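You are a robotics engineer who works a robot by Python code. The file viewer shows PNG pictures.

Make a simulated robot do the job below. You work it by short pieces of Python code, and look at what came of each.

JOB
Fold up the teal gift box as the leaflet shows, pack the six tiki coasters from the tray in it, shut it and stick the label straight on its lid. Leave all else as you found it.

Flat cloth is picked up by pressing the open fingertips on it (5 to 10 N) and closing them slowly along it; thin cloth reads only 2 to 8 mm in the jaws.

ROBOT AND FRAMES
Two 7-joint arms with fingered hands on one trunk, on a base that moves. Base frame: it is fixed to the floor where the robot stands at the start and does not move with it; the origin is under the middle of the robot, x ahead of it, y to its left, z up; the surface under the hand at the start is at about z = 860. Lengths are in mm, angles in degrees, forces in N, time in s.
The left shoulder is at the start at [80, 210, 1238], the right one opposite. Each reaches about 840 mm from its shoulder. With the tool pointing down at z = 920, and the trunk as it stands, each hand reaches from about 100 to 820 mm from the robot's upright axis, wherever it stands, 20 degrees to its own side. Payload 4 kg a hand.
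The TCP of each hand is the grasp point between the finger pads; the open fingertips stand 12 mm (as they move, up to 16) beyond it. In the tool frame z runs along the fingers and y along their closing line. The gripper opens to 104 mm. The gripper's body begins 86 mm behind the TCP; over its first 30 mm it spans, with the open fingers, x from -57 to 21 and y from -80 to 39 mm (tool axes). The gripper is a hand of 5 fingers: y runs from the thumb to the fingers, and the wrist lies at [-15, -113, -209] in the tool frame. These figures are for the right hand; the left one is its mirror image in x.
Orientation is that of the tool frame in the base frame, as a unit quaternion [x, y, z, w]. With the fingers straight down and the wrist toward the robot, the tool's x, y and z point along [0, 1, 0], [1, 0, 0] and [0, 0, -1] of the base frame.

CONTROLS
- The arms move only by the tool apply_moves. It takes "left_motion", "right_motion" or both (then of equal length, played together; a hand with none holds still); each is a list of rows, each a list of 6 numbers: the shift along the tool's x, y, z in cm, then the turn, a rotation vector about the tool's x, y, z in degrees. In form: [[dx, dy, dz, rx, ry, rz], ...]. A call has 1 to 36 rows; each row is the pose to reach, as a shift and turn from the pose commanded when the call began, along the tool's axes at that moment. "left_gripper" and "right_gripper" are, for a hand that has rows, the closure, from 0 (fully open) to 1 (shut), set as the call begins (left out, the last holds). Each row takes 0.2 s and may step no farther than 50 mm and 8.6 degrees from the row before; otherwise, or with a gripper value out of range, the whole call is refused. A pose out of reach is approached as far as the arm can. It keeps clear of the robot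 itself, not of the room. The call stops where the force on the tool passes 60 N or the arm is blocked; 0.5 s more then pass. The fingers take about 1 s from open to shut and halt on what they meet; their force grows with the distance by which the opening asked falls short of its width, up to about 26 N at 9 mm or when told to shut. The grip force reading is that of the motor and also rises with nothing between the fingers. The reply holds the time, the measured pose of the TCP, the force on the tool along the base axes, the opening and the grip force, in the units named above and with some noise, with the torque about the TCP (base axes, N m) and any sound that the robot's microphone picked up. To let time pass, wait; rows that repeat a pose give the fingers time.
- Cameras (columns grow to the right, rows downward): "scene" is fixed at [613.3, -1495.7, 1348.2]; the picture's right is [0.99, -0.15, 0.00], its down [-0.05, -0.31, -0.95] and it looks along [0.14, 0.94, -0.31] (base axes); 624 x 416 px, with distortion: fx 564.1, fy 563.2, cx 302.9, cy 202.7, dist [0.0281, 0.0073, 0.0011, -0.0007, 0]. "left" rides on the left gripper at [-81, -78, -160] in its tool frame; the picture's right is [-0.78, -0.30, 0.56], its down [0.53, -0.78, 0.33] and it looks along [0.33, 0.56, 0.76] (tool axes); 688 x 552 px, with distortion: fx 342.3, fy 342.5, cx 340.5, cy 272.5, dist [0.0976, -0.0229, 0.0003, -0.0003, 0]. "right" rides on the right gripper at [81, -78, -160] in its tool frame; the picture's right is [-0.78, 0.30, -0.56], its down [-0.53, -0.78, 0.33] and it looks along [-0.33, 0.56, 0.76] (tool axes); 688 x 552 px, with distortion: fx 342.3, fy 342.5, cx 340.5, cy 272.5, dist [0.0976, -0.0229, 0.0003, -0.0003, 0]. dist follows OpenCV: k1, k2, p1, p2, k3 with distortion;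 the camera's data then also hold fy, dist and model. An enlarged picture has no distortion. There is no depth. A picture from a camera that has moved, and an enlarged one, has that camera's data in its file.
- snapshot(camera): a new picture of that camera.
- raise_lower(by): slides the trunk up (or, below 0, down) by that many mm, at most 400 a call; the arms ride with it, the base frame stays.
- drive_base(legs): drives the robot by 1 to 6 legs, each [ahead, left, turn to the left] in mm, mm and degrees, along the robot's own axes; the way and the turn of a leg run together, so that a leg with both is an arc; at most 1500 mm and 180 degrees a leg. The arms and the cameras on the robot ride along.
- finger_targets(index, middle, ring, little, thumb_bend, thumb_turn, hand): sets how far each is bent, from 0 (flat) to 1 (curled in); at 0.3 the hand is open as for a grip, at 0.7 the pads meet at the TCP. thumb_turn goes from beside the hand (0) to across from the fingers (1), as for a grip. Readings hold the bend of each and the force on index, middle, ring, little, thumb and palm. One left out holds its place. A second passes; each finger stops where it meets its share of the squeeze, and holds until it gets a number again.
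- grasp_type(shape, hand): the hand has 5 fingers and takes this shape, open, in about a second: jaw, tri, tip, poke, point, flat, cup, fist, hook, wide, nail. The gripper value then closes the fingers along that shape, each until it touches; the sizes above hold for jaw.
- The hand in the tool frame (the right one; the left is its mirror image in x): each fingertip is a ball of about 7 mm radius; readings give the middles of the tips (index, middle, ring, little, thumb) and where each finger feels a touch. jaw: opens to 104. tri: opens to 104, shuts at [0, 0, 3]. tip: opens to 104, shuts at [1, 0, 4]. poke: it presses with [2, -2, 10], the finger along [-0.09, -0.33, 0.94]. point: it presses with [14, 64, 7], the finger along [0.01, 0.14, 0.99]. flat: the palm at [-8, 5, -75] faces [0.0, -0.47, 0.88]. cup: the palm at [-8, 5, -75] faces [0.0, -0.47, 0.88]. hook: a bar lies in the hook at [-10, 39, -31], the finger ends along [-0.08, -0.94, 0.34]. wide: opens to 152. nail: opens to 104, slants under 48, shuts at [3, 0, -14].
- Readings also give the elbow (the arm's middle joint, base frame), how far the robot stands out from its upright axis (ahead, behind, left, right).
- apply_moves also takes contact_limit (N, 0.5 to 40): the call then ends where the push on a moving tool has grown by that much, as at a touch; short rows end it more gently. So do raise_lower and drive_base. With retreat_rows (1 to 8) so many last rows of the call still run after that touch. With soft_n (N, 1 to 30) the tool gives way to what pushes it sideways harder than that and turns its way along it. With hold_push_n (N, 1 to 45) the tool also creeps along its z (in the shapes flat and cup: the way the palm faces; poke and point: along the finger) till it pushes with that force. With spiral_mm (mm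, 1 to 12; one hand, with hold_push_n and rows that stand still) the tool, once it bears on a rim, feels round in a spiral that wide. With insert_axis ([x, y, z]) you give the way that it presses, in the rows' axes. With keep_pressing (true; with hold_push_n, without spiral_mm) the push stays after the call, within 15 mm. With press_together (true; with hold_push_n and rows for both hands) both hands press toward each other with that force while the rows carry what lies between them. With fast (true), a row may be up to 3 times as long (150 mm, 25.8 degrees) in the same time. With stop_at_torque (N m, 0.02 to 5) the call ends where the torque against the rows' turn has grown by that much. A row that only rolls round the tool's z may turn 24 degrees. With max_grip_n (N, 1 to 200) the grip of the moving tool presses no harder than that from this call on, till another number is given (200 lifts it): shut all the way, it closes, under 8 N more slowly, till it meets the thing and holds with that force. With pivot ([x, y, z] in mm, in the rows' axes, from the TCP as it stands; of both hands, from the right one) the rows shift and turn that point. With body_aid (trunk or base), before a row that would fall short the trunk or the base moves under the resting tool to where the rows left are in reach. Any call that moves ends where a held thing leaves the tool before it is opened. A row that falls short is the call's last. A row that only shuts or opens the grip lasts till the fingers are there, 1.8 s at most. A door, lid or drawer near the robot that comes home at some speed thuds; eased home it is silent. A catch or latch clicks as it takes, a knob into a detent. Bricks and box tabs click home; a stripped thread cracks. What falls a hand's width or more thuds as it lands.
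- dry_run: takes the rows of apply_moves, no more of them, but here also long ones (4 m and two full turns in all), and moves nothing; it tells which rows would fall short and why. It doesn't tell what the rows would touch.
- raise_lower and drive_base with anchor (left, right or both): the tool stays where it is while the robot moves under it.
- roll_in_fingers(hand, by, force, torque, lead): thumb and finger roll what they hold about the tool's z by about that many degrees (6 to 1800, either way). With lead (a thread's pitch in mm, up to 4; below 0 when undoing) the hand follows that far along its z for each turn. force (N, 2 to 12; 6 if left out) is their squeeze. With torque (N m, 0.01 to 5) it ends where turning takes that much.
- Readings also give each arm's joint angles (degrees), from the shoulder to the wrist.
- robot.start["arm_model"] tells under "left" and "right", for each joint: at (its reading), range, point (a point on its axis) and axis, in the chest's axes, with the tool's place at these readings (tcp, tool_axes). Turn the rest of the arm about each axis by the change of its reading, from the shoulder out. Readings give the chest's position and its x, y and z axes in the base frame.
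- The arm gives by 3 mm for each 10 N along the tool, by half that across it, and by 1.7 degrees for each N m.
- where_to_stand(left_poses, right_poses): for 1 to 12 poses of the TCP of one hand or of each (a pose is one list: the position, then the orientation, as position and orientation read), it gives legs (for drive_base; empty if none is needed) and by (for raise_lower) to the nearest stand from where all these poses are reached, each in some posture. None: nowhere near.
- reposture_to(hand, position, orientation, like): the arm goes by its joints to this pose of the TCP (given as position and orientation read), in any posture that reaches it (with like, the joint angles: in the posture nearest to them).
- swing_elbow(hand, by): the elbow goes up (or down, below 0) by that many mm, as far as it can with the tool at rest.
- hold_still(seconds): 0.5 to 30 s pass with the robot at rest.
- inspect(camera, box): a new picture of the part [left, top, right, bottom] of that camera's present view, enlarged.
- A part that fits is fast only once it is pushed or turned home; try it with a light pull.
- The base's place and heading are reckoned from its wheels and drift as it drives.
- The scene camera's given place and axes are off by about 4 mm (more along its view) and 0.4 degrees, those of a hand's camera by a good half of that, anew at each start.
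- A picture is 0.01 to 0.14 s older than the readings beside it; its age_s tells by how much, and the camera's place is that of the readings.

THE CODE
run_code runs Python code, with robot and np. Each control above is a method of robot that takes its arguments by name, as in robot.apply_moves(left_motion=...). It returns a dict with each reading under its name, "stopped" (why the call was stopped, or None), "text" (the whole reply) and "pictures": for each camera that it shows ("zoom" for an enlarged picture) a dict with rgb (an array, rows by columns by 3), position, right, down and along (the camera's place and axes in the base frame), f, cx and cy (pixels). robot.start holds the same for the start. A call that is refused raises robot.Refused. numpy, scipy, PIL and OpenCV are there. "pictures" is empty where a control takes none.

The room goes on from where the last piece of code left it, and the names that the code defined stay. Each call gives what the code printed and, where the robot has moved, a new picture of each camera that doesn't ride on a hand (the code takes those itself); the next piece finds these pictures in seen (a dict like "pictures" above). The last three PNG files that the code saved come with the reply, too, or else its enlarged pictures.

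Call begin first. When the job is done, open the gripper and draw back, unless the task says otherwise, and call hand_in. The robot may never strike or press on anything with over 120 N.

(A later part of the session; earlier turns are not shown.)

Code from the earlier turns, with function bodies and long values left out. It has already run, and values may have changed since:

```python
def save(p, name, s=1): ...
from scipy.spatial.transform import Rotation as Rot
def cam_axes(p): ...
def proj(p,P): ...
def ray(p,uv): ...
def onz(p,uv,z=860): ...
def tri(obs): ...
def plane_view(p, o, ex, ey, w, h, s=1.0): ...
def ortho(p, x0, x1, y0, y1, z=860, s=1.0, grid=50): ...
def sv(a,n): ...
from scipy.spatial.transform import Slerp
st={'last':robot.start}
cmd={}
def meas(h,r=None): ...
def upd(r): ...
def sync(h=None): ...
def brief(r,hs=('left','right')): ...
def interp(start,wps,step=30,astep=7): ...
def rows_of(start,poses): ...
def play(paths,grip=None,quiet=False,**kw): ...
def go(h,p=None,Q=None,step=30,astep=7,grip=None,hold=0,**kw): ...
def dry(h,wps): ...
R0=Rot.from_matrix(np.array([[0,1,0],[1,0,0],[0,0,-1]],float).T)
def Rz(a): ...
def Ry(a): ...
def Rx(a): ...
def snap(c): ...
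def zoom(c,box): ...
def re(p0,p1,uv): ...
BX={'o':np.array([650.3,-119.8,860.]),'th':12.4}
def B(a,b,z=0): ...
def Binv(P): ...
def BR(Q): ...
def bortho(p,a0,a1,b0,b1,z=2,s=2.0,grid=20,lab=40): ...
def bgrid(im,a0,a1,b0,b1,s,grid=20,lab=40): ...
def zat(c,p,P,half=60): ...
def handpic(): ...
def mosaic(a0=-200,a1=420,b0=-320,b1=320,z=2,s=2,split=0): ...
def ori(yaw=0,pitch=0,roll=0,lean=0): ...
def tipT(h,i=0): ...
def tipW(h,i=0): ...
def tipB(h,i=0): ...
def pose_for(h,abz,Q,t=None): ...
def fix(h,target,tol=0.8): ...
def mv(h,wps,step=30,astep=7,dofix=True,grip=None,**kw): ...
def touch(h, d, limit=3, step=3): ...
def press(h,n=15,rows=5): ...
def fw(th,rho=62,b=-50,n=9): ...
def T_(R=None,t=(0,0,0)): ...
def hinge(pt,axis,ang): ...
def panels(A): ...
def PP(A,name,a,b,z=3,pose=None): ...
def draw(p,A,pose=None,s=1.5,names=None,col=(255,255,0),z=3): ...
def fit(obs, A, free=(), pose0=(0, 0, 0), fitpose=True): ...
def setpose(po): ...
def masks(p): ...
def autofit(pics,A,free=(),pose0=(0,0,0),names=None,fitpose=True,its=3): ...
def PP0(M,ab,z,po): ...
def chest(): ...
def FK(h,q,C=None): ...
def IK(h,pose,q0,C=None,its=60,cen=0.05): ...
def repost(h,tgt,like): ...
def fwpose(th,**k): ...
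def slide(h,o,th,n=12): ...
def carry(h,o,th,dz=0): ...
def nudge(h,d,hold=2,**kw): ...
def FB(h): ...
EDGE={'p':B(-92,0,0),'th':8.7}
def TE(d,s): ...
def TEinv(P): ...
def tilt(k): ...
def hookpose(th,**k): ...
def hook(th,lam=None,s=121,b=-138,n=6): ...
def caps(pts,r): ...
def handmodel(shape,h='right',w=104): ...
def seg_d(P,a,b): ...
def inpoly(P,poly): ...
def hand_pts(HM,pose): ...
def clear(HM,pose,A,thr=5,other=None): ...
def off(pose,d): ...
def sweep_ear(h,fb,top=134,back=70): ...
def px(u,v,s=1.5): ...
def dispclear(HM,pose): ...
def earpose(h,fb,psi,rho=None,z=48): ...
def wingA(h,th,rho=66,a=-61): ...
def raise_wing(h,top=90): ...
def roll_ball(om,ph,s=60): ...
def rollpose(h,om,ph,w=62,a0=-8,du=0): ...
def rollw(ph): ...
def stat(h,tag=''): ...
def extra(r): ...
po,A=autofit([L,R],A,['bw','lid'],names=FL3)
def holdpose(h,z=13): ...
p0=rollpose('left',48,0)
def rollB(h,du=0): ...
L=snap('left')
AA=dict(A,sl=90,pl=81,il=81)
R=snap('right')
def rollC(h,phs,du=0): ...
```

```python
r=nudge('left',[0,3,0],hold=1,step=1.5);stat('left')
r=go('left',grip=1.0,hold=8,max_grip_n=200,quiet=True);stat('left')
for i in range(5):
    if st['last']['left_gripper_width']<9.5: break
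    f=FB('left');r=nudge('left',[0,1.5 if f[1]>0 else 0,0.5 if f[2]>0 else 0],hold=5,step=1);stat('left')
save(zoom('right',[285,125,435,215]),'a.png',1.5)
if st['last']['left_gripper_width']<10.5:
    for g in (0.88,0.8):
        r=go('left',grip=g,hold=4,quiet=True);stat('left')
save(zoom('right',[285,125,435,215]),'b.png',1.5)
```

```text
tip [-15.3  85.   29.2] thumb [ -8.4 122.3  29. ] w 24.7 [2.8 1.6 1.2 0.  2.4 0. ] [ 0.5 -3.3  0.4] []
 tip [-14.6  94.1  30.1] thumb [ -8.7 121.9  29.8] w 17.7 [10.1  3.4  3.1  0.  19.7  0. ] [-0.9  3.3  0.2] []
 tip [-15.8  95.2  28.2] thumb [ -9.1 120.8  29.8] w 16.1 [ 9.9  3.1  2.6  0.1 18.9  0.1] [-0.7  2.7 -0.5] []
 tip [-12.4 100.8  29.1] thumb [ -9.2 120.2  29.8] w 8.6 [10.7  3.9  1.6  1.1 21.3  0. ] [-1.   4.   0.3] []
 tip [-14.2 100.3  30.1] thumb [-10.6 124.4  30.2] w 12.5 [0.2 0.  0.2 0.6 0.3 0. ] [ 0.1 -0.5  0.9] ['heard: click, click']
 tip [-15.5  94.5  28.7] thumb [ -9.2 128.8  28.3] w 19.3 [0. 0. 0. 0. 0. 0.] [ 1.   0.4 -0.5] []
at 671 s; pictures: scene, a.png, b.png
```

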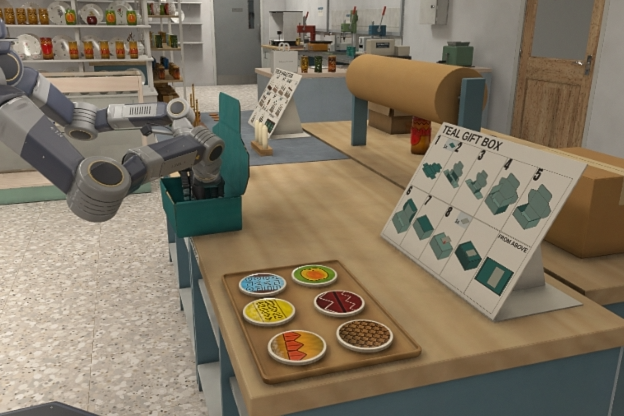

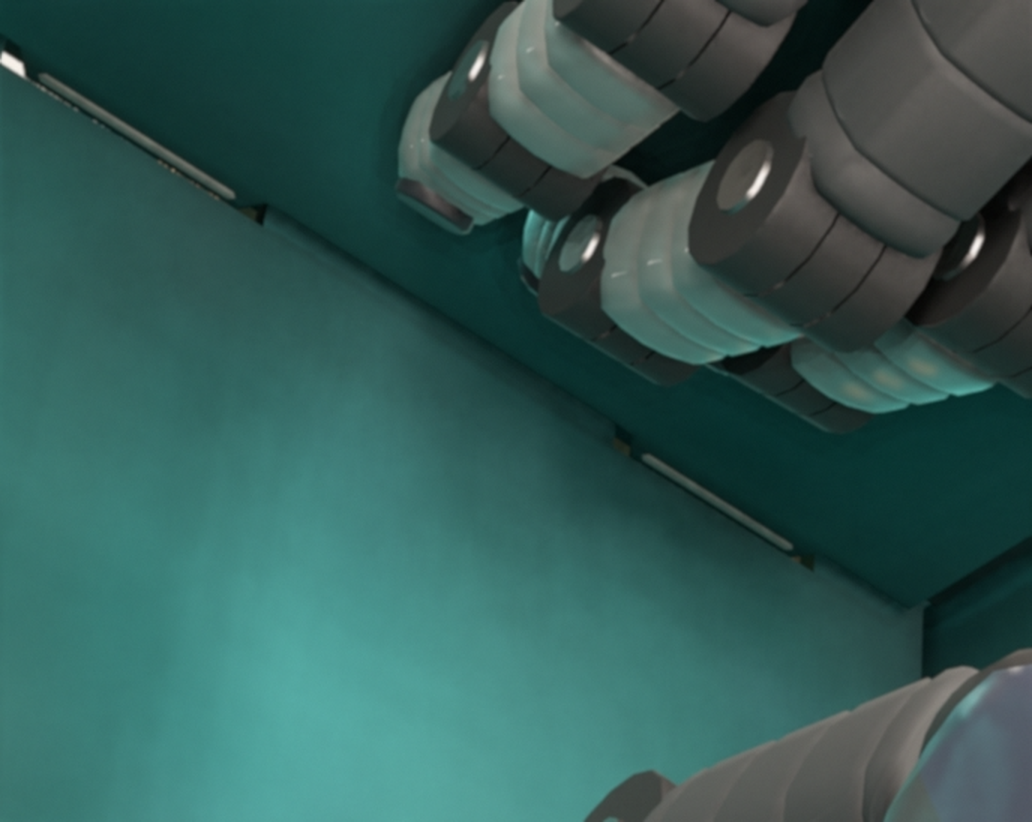

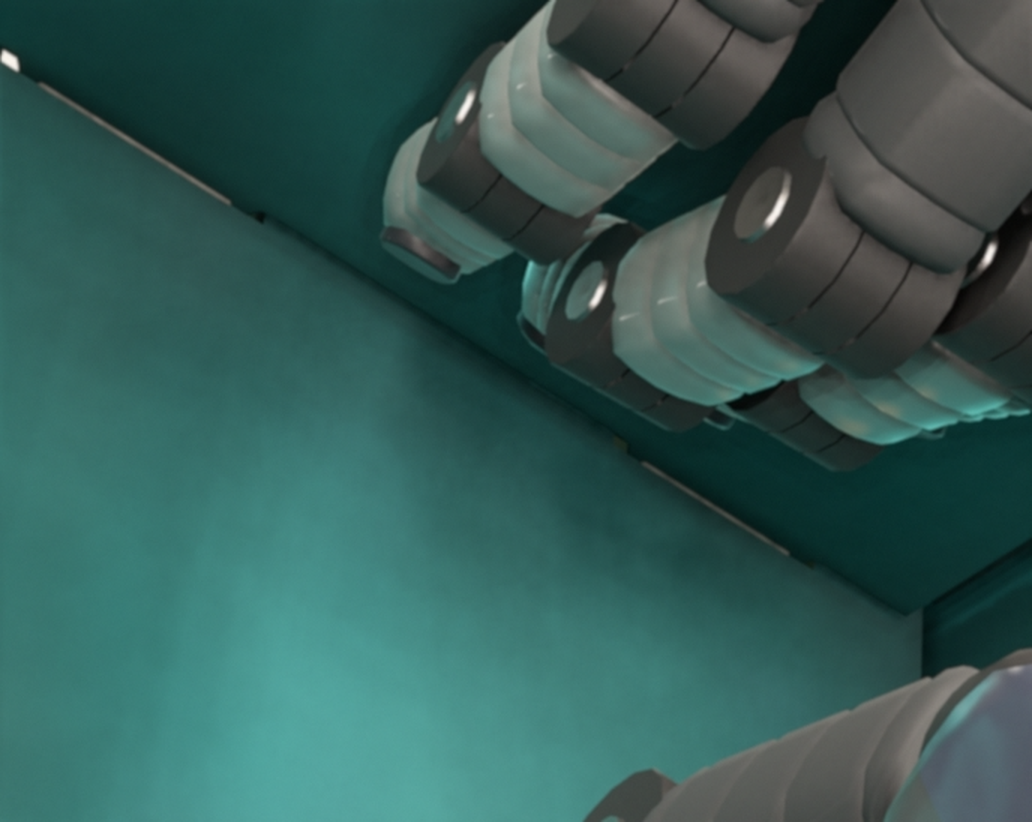

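```python
A.update(sl=90,pl=90,il=90)
sync()
QRw=ori(90,0)
mv('right',[off(cmd['right'],[-5,0,115]),(B(-8,-114,128),QRw)],step=20,dofix=False,grip=None)
r=go('right',grip=0.62,hold=2,quiet=True)
mv('right',[(B(-8,-114,45),QRw)],step=15)
mv('left',[(B(-8,111.5,45),ori(-90,0))],step=5)
r=play({'left':[cmd['left']]*6,'right':[cmd['right']]*6},grip={'left':1.0,'right':1.0},max_grip_n=7)
def carry2(o,th):
    sync();dR=Rz(th-BX['th']);paths={}
    for h in('left','right'):
        p,Q=cmd[h];p1=np.array([o[0],o[1],860.5])+Rz(th).apply(Binv(p))
        sl=Slerp([0,1],Rot.concatenate([Q,dR*Q]));paths[h]=[(p+(p1-p)*t,sl(t)) for t in np.linspace(0,1,16)[1:]]
    r=play(paths);BX['o']=np.array([o[0],o[1],860.]);BX['th']=th
carry2(TE(108,-5),11.0)
r=play({'left':[cmd['left']]*4,'right':[cmd['right']]*4},grip={'left':0.62,'right':0.62},max_grip_n=200)
sync()
r=play({h:interp(cmd[h],[off(cmd[h],[0,0,90]),(B(-90,s*200,220),ori(-s*30,10))],step=25) for h,s in(('left',1),('right',-1))})
L=snap('left');R=snap('right')
FL4=['sl','dl','dr','tuck','lid','sr','base','fw']
po,A=autofit([L,R],A,['bw','lid'],names=FL4);setpose(po);print(TEinv(BX['o']))
sv(draw(L,A),'a.png');sv(draw(R,A),'b.png')
```

```text
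right tip [-16.3 -83.4 114.6] F [-0.2  0.3 -0.5] J [ 39.4  63.9 -66.3  78.1  90.4 -85.4 -57.8] elbow [-242.9 -382.1  237.6]
right tip [-13.6 -87.5  41.1] F [ 1.  -1.5 -0.1] J [ 39.3  57.8 -71.2  73.3  87.1 -79.3 -64.6] elbow [-251.9 -375.1  208.3]
left tip [-16.   94.5  39.4] F [-0.2  0.8  0.4] J [ 36.6  57.9 -71.2  73.2  86.3 -78.4 -62.7] elbow [-248.2  381.6  213.9]
L p [519.4   3.2 904.8] cmd-p [-0.8  0.9 -1.2] dR 0.3 F [-0.3 -1.3  0.1] w 4.8 ff [3.7 1.4 0.8 2.3 7.4 0. ]
R p [ 569.2 -216.1  905.5] cmd-p [0.1 0.  0. ] dR 0.3 F [-0.1  1.7 -0.7] w 2.2 ff [3.3 0.8 1.2 3.6 7.9 0. ]
  >> left joints allow a turn about the tool's z of: [110.0, -140.0] | right joints allow a turn about the tool's z of: [140.0, -110.0]
L p [604.1   8.9 905.7] cmd-p [-2.  -0.5 -0.4] dR 0.3 F [-0.2  1.7 -0.5] w 2.8 ff [3.4 1.1 0.6 0.5 7.4 0. ]
R p [ 646.5 -210.1  904.7] cmd-p [-0.4 -2.   1.3] dR 0.3 F [ 0.4 -1.8 -0.8] w 2.6 ff [1.9 0.5 1.  3.4 8.5 0. ]
  >> left joints allow a turn about the tool's z of: [30.0, -200.0] | right joints allow a turn about the tool's z of: [210.0, -40.0]
L p [603.3   7.8 903.6] cmd-p [-1.2  0.6  1.7] dR 0.3 F [0.5 0.2 0. ] w 38.7 ff [0.  0.  0.1 0.  0.1 0.1]
R p [ 646.3 -209.7  905.1] cmd-p [-0.2 -2.4  0.9] dR 0.3 F [ 0.6 -0.3 -0.4] w 38.2 ff [0.1 0.  0.  0.  0.  0. ]
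  >> left joints allow a turn about the tool's z of: [30.0, -200.0] | right joints allow a turn about the tool's z of: [210.0, -40.0]
L p [ 504.4   82.8 1081.8] cmd-p [ 1.4 -1.8 -1.8] dR 0.1 F [ 0.2 -0.3  0. ] w 38.7 ff [0.1 0.1 0.1 0.  0.  0. ]
R p [ 581.4 -310.5 1081.3] cmd-p [ 0.7 -1.2 -1.3] dR 0.3 F [-0.8 -0.4 -0.4] w 38.2 ff [0.1 0.  0.  0.1 0.  0. ]
  >> left joints allow a turn about the tool's z of: [180.0, -150.0] | right joints allow a turn about the tool's z of: [150.0, -180.0]
pose [10.3 -4.   1.3] {'bw': 90.2, 'lid': -2.5} n [105, 99] med 0.97
BX {'o': array([ 643.1, -100.1,  860. ]), 'th': np.float64(12.270682193069783)}
[118.4  -8.6   0. ]
at 693 s; pictures: scene, a.png, b.png
```

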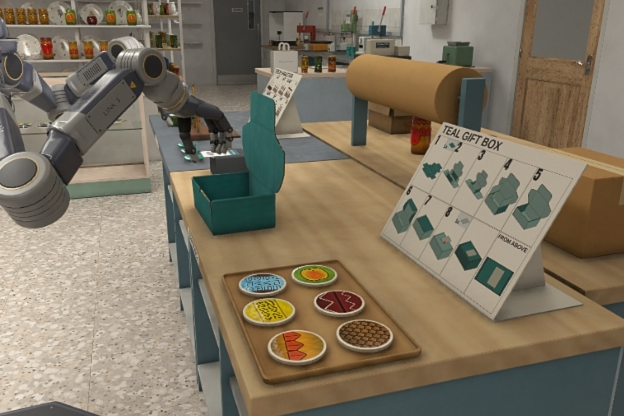

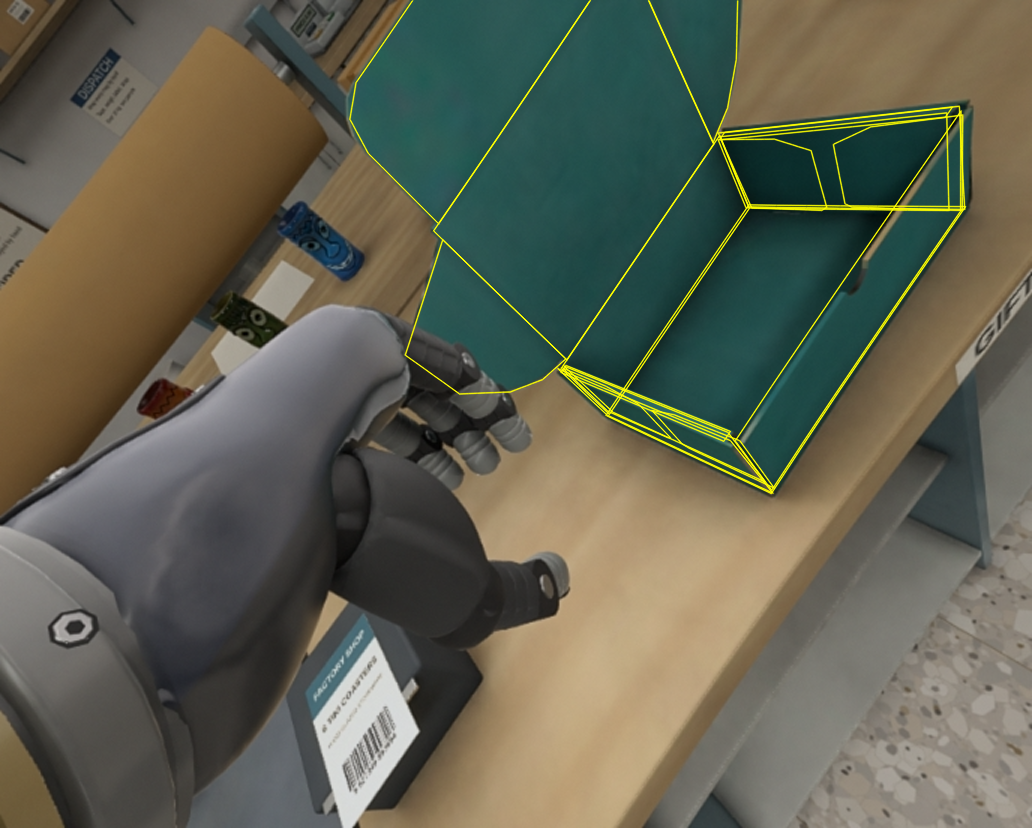

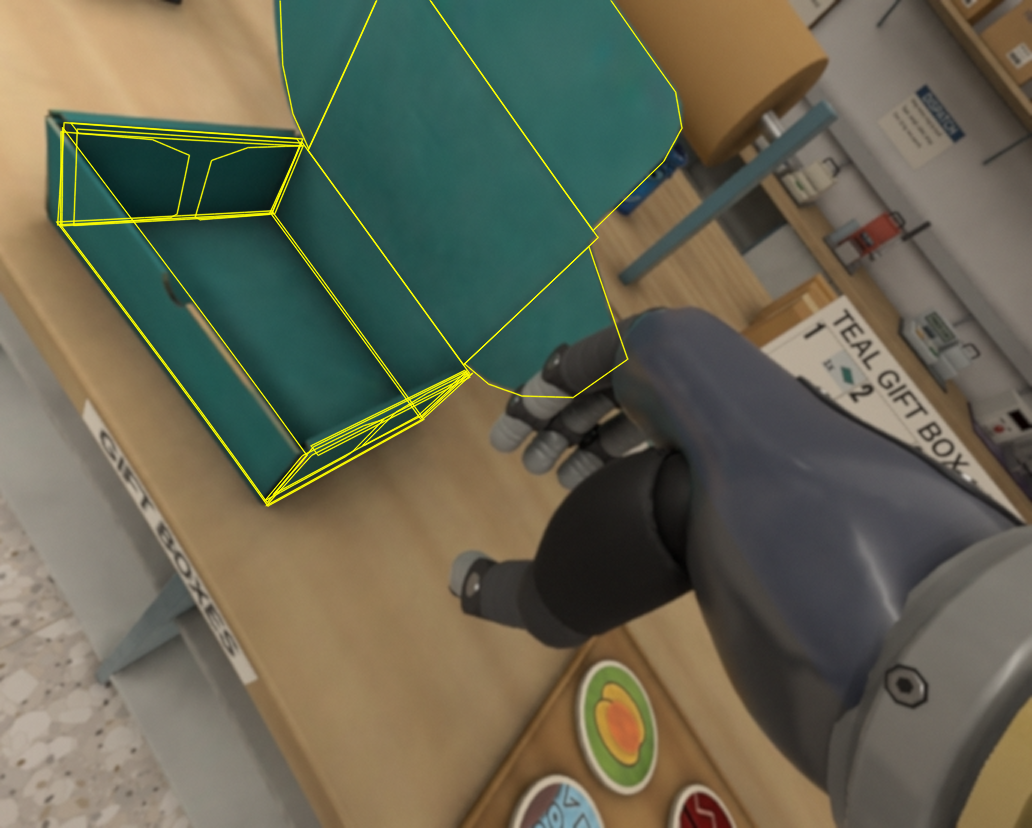

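```python
ZL=zoom('left',[360,50,680,340]);ZR=zoom('right',[10,60,330,350])
save(ZL,'a.png',2);save(ZR,'b.png',2)
ZS=zoom('scene',[180,150,300,240]);save(ZS,'c.png',2)
```

```text
at 693 s; pictures: a.png, b.png, c.png
```

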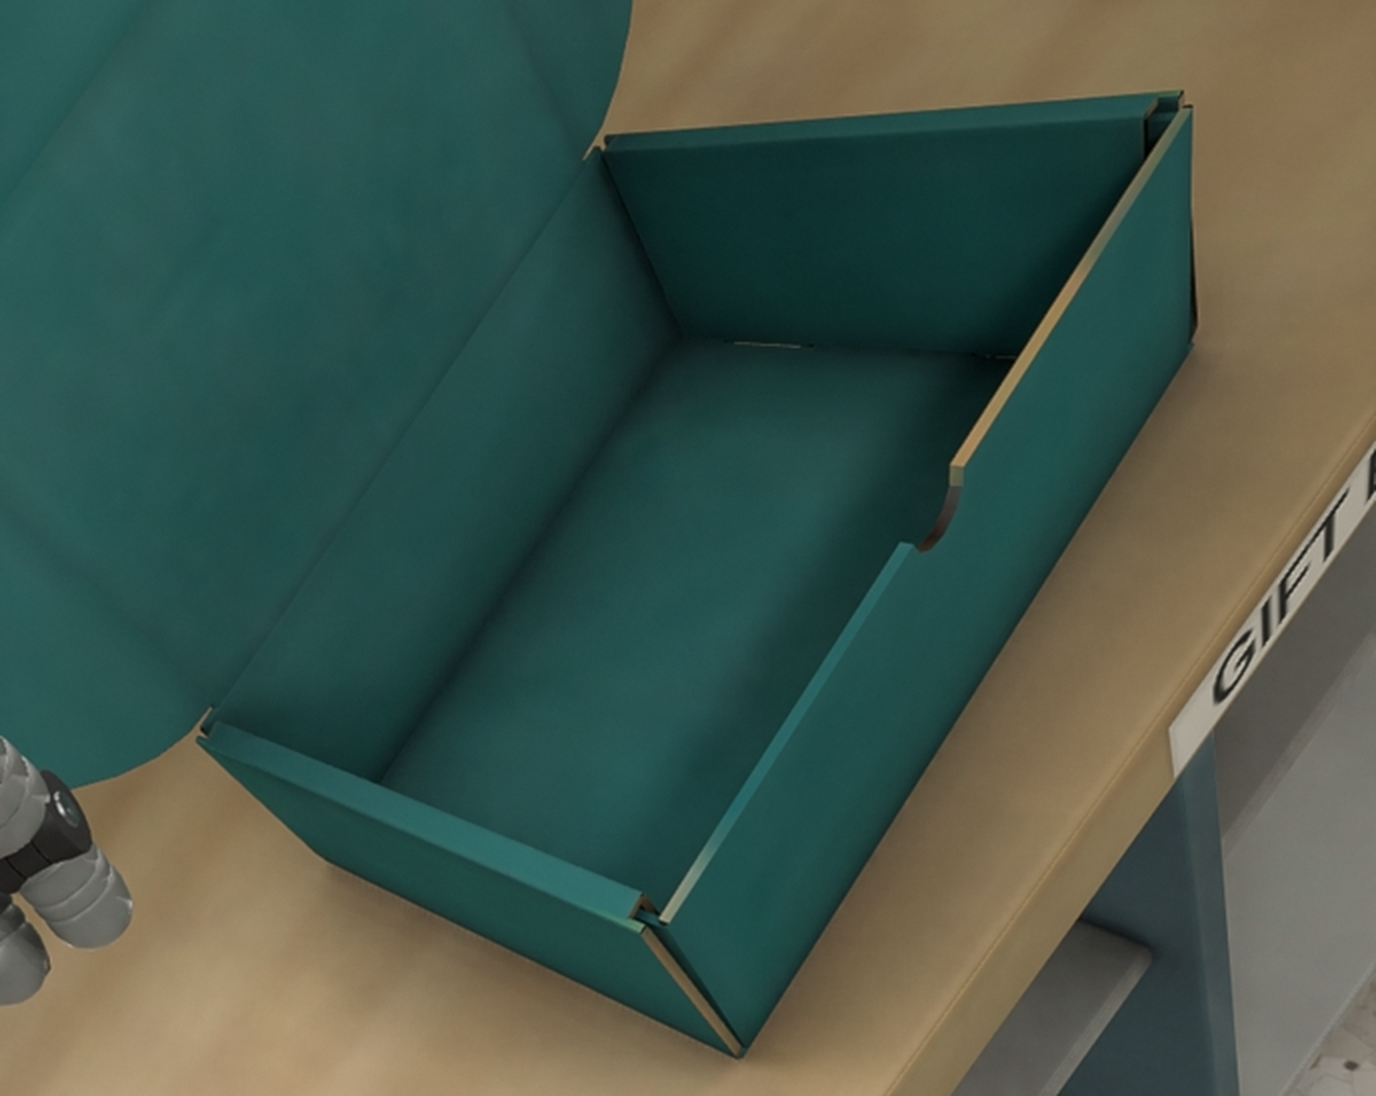

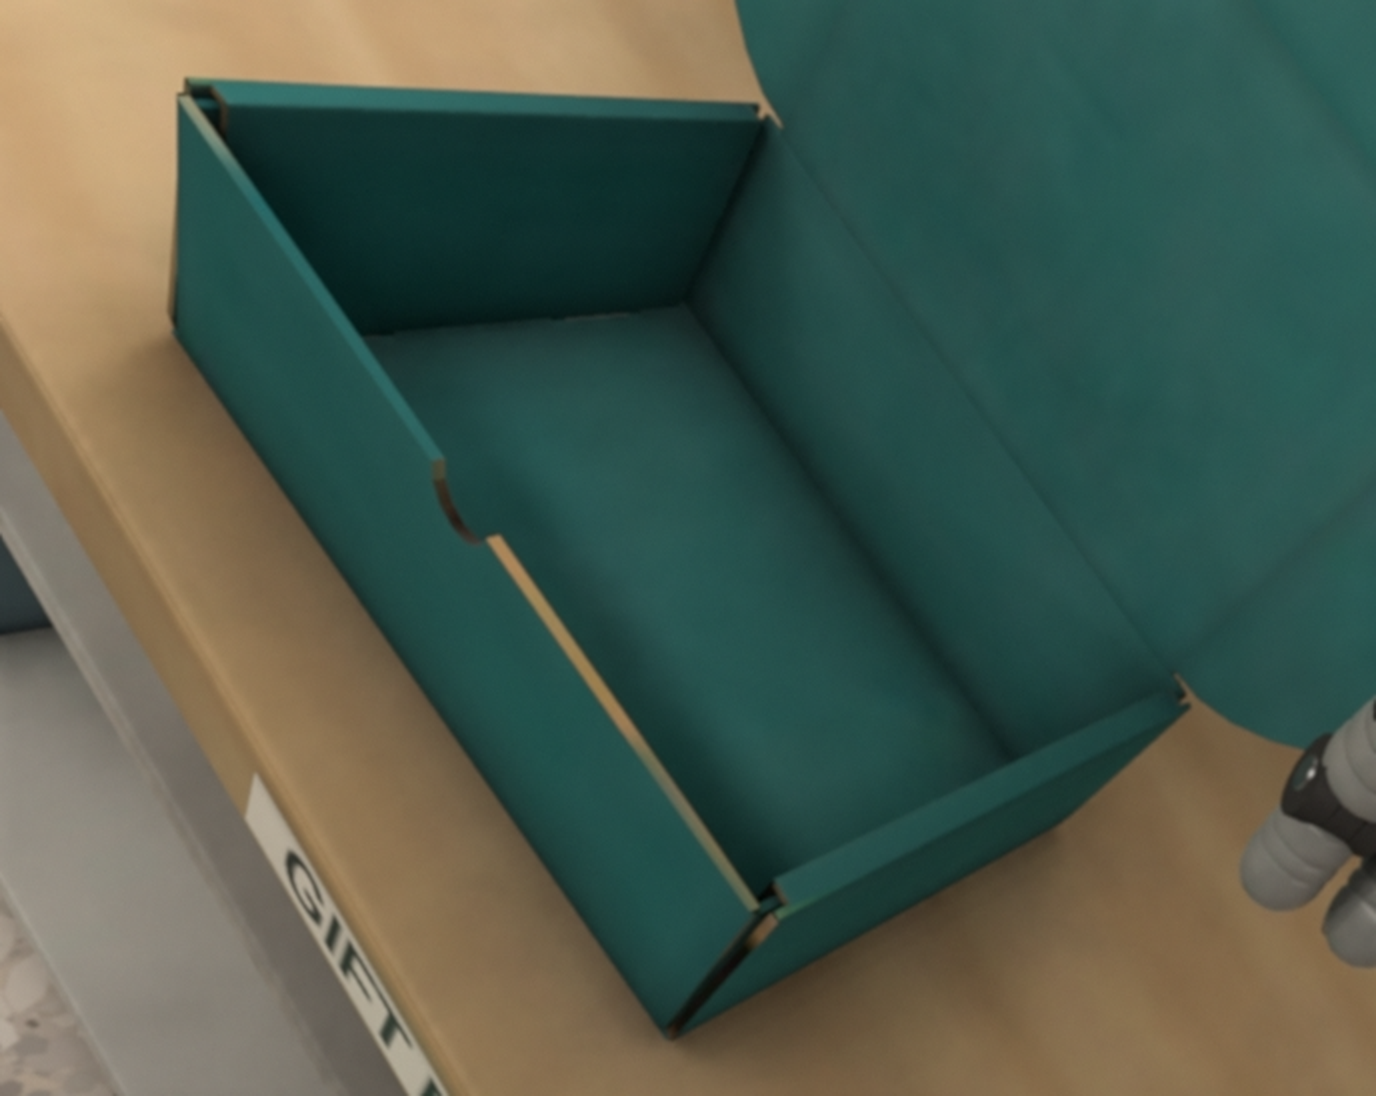

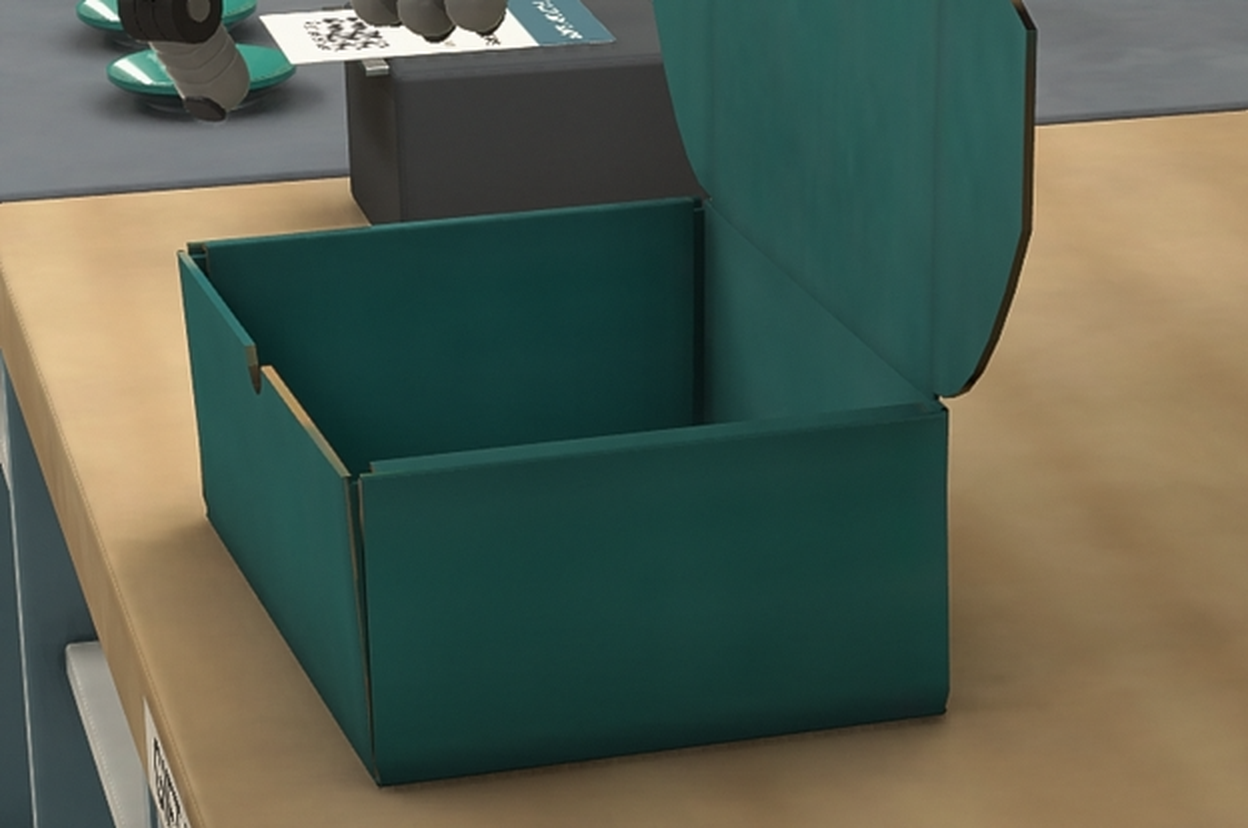

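```python
ob=[(ZL,2,'sl',-78,201.5,0,(640,931)),(ZL,2,'sl',78,201.5,0,(198,739)),(ZL,2,'base',-78,118,0,(739,1055)),(ZL,2,'sr',-78,-201.5,0,(1183,92)),(ZL,2,'base',-78,-118,0,(1193,345)),
(ZR,2,'sr',-78,-201.5,0,(780,917)),(ZR,2,'sr',78,-201.5,0,(1189,706)),(ZR,2,'base',-78,-118,0,(673,1036)),(ZR,2,'sl',-78,201.5,0,(186,78)),(ZR,2,'base',-78,118,0,(173,330)),
(ZL,2,'fw',-159.5,115,0,(667,921)),(ZR,2,'fw',-159.5,-115,0,(754,912))]
po,A=fit(ob,A,['fw']);setpose(po)
for a_,b_ in [((640,931),(186,78)),((1183,92),(780,917)),((198,739),(757,103)),((607,135),(1189,706))]:
    X,e=tri([(ZL,px(*a_,2)),(ZR,px(*b_,2))]);print(Binv(X),e)
mv('left',[(B(-130,260,240),ori(-20,10))],dofix=False)
r=upd(robot.drive_base(legs=[[50,-200,-4]]));sync();print(r['stopped'],r['robot x, y, heading'])
def TO(yaw=0,pitch=0): return Rz(EDGE['th']+yaw)*Ry(-pitch)*R0
mv('right',[(np.array([690,-760,1090.]),TO(20,0))],dofix=False,grip=0)
R=snap('right');save(R,'a.png',1.5);sv(ortho(R,570,930,-830,-400,z=872,s=2.5),'b.png')
```

```text
pose [-2.9  2.   0.1] {'fw': 89.0} res mm [-0.9  1.6 -0.9  2.2  1.4  2.7 -2.3  2.1 -0.2  3.4  0.   1.5  1.   1.2 -2.2  3.   1.5  3.6  0.4  5.4 -1.3  2.2  0.1  1.1]
BX {'o': array([639.8, -98.8, 860. ]), 'th': np.float64(12.340412331006517)}
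[-79.7 118.7  88.8] [0.2, 0.2]
[ -79.3 -118.8   87.5] [0.6, 0.6]
[ 74.5 118.2  89.3] [0.3, 0.3]
[  74.6 -118.6   88.3] [0.3, 0.3]
left tip [-106.9  247.5  243.1] F [0.9 0.2 0.3] J [ 68.8  66.8 -59.9 117.   66.5 -80.6  14.6] elbow [-445.8  491.4  250. ]
None [136.1, -395.3, 9.2]
right tip [ -36.7 -636.4  225. ] F [-0.2  1.1  0. ] J [ 76.1  73.3 -54.9  81.7  80.6 -86.  -22.4] elbow [-456.8 -677.7  279.6]
at 698 s; pictures: scene, a.png, b.png
```

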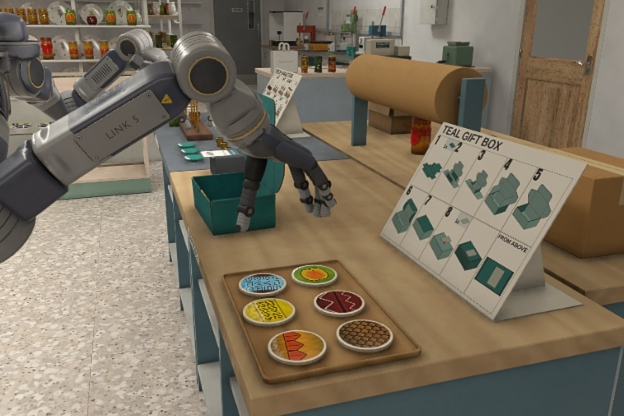

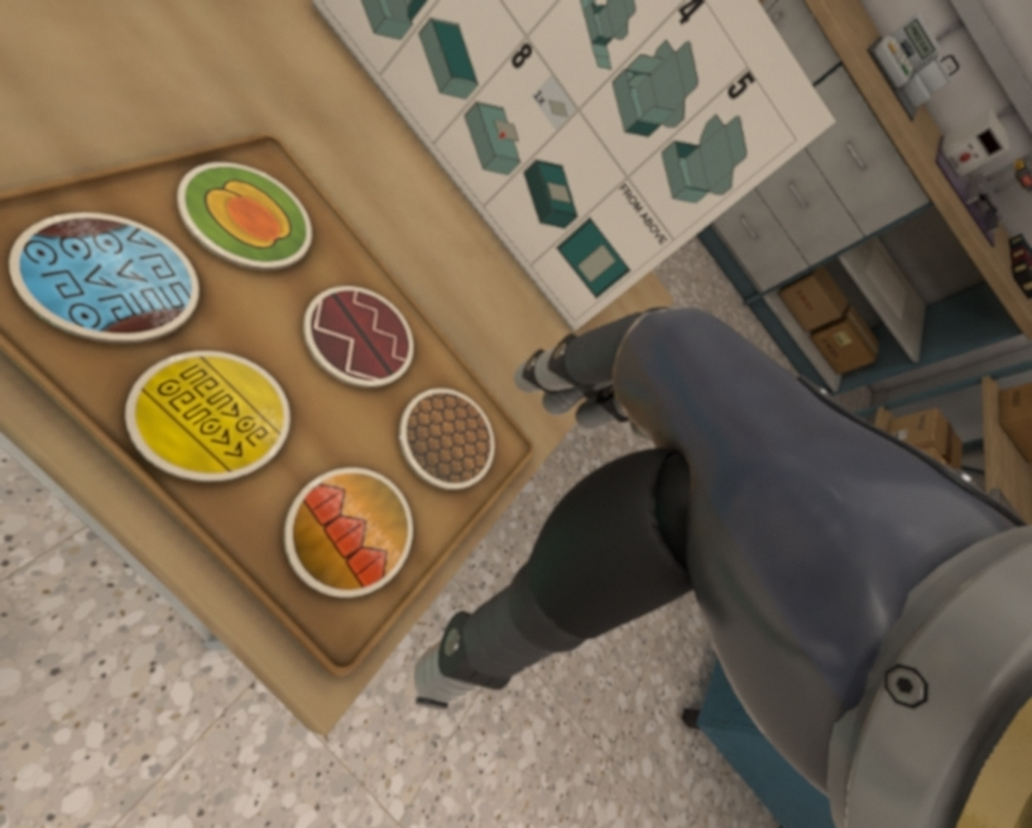

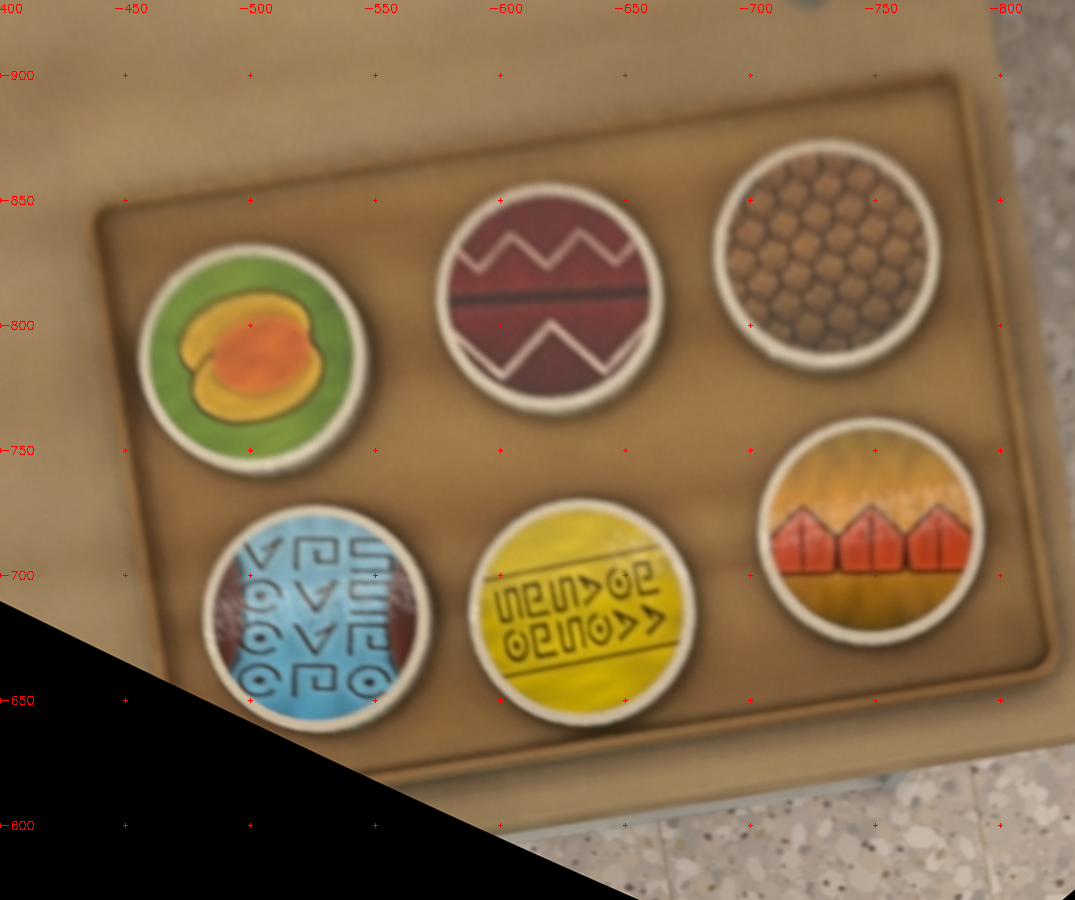

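```python
Ra=R
r=upd(robot.grasp_type(shape='tri',hand='right'));print(r['right_fingertips'])
mv('right',[(np.array([640,-640,1060.]),TO(-15,0))],dofix=False)
Rb=snap('right');print(st['last']['right_fingertips'])
CO={'green':(786.8,-500.8),'maroon':(811,-620),'brown':(828.4,-730.4),'blue':(682.8,-526.8),'yellow':(685.6,-633.2),'orange':(717.6,-748.4)}
sv(ortho(Rb,570,930,-830,-400,z=872,s=2.5),'b.png')
ZS=zoom('scene',[255,315,359,384]);save(ZS,'c.png',2)
save(Rb,'a.png',1.5)
```

```text
[[8.6, 58.2, 3.1], [-8.8, 58.8, 4.8], [-24.3, -8.5, -49.8], [-37.1, -9.3, -57.2], [0.1, -59.7, 2.1]]
right tip [ -58.1 -538.7  196.4] F [ 0.3  0.4 -0.7] J [ 70.9  68.3 -66.5 115.9  49.6 -94.5  44. ] elbow [-434.6 -666.   260.5]
[[8.6, 58.2, 3.1], [-8.8, 58.8, 4.8], [-24.6, -7.4, -54.3], [-35.8, -7.2, -60.7], [0.1, -59.7, 2.1]]
at 701 s; pictures: scene, b.png, c.png, a.png
```

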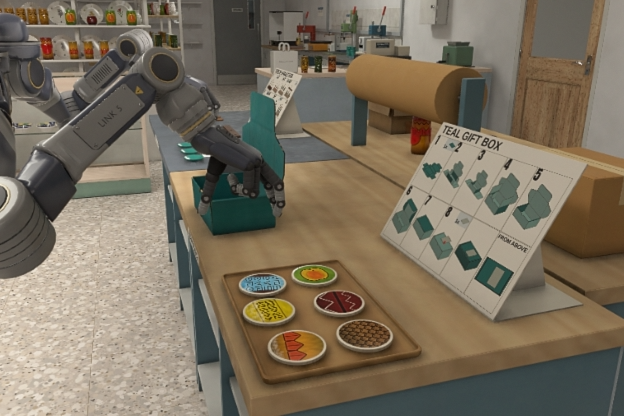

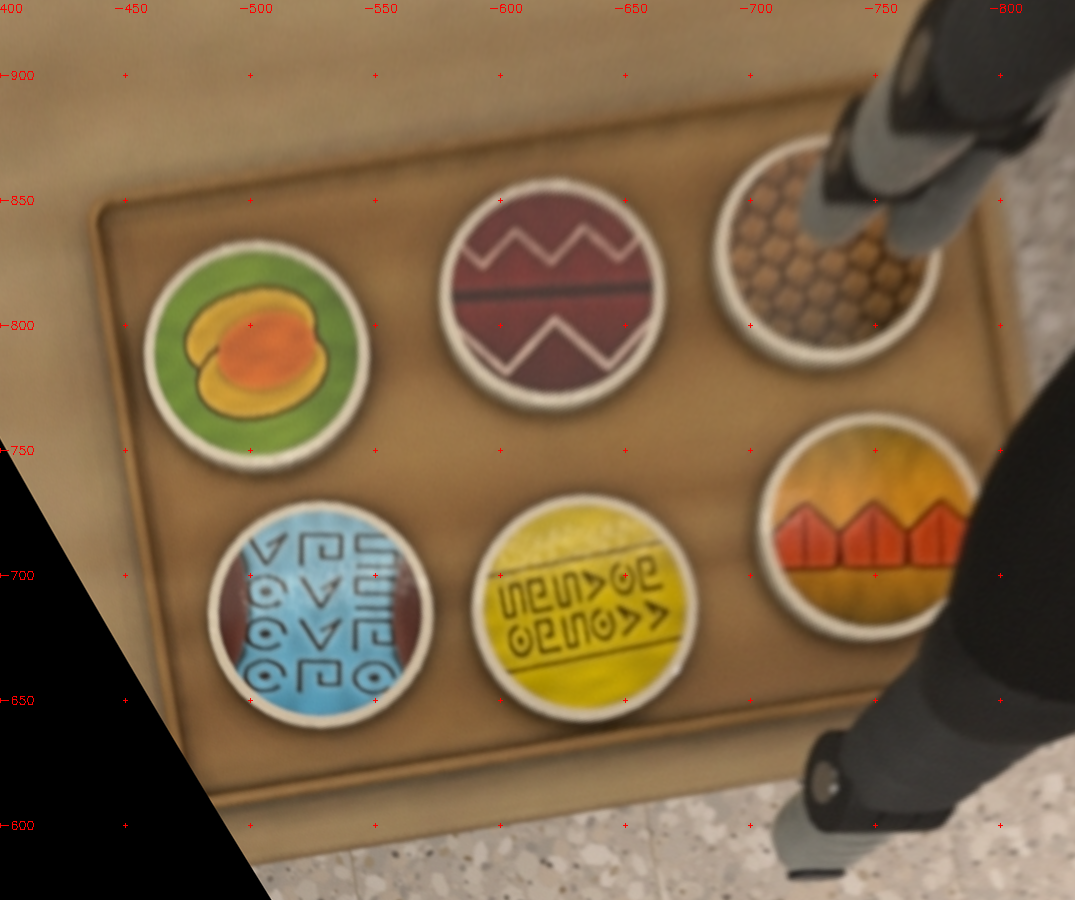

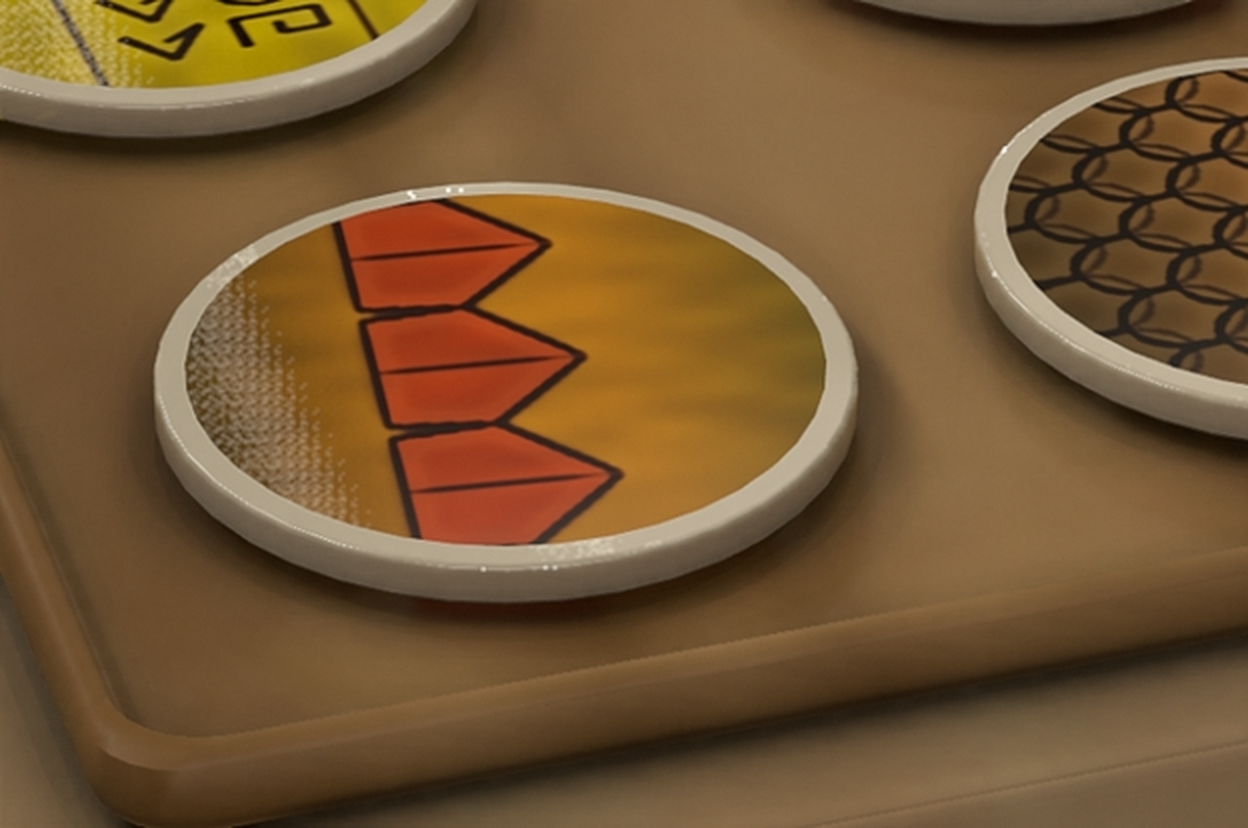

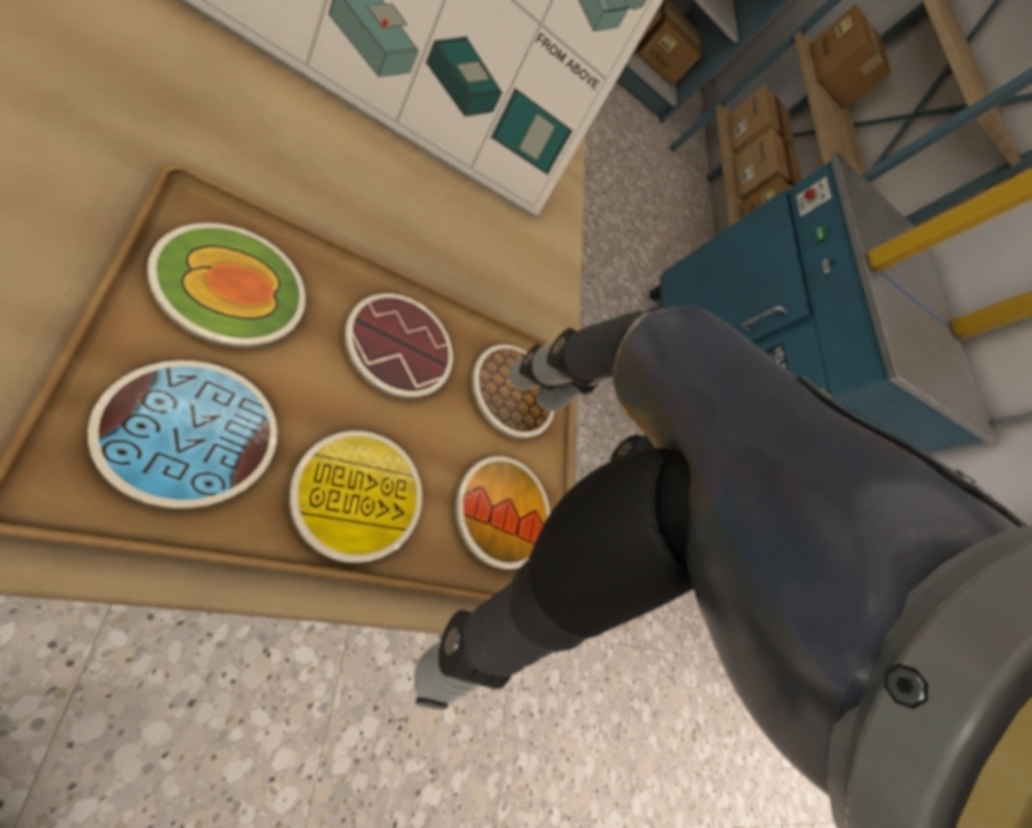

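```python
CO={'green':(787.5,-501.9),'maroon':(812,-620.7),'brown':(829,-730.7),'blue':(683.5,-527.6),'yellow':(686.4,-633.7),'orange':(718.4,-748.7)}
TRAY=np.array([(846,-440),(900,-786),(660,-822),(607,-476)],float)
def room(name,yaw,left):
    Q=TO(yaw);c=np.array(CO[name]);m=99
    for t in([8.6,58.2,0],[-8.8,58.8,0],[0,-59.7,0]):
        p=c+Q.apply(t)[:2]
        m=min(m,min(seg_d(p[None],TRAY[i],TRAY[i-1])[0] for i in range(4))-5-8.5 if inpoly(p[None],TRAY)[0] else -9)
        for k in left:
            if k!=name: m=min(m,np.linalg.norm(p-CO[k])-45-8.5)
    return m
left=list(CO)
for n in ['blue','green','yellow','maroon','orange','brown']:
    print(n,[(y,int(room(n,y,left))) for y in range(-45,91,15)]);left.remove(n)
HT=handmodel('jaw','right',104)
for yaw in(20,35,50):
    for b in(48,-48): print(yaw,b,clear(HT,(B(0,b,14),ori(yaw,0)),A,thr=8))
mv('right',[(B(-70,-260,230),ori(35,5))],dofix=False)
R=snap('right');sv(draw(R,A),'a.png')
print(dry('right',[(B(0,48,150),ori(35,0)),(B(0,48,14),ori(35,0))]))
```

```text
blue [(-45, 6), (-30, 2), (-15, -3), (0, -5), (15, -5), (30, 0), (45, 1), (60, -5), (75, -9), (90, -9)]
green [(-45, -3), (-30, 0), (-15, -4), (0, -4), (15, -5), (30, -1), (45, -8), (60, -9), (75, -9), (90, -9)]
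yellow [(-45, -1), (-30, -10), (-15, -9), (0, -9), (15, -9), (30, -10), (45, -1), (60, 11), (75, 14), (90, 7)]
maroon [(-45, 0), (-30, -6), (-15, -10), (0, -10), (15, -11), (30, -7), (45, 0), (60, 10), (75, 2), (90, -1)]
orange [(-45, 2), (-30, 3), (-15, -2), (0, -4), (15, -2), (30, 3), (45, 7), (60, -1), (75, -7), (90, -9)]
brown [(-45, 0), (-30, -6), (-15, -10), (0, -10), (15, -10), (30, -7), (45, 0), (60, 0), (75, -5), (90, -7)]
20 48 ['index-bw -2', 'tip-base 0', 'tip-bw 4', 'tip-table 3', 'ttip-base 2', 'ttip-table 5']
20 -48 ['index-bw -2', 'tip-base 0', 'tip-bw 4', 'tip-table 3', 'ttip-base 2', 'ttip-table 5']
35 48 ['index-bw -5', 'tip-base 0', 'tip-bw 5', 'tip-table 3', 'ttip-base 2', 'ttip-table 5']
35 -48 ['index-bw -5', 'tip-base 0', 'tip-bw 5', 'tip-table 3', 'ttip-base 2', 'ttip-table 5']
50 48 ['index-bw -3', 'index-il 5', 'tip-base 0', 'tip-il 5', 'tip-table 3', 'ttip-base 2', 'ttip-table 5']
50 -48 ['index-bw -3', 'tip-base 0', 'tip-table 3', 'thumb-ir 7', 'ttip-base 2', 'ttip-table 5']
right tip [ -27.1 -218.1  229.1] F [0.2 0.1 0.3] J [ 35.6  74.4 -65.8 106.4  62.5 -78.9  24.3] elbow [-279.  -589.8  289.3]
right hand would fall short: row 1, 2 (row 1: the arm would meet the other arm; short by 24.0 mm and 0.0 degrees; another posture of the arm reaches the last pose; with body_aid the robot looks for a place from which the rows are in reach)
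right fingertips at the last pose, as now bent (base frame): [[664.0, -2.0, 870.0], [678.0, -14.0, 869.0], [645.0, -73.0, 928.0], [652.0, -81.0, 934.0], [590.0, -95.0, 871.0]]
at 704 s; pictures: scene, a.png
```

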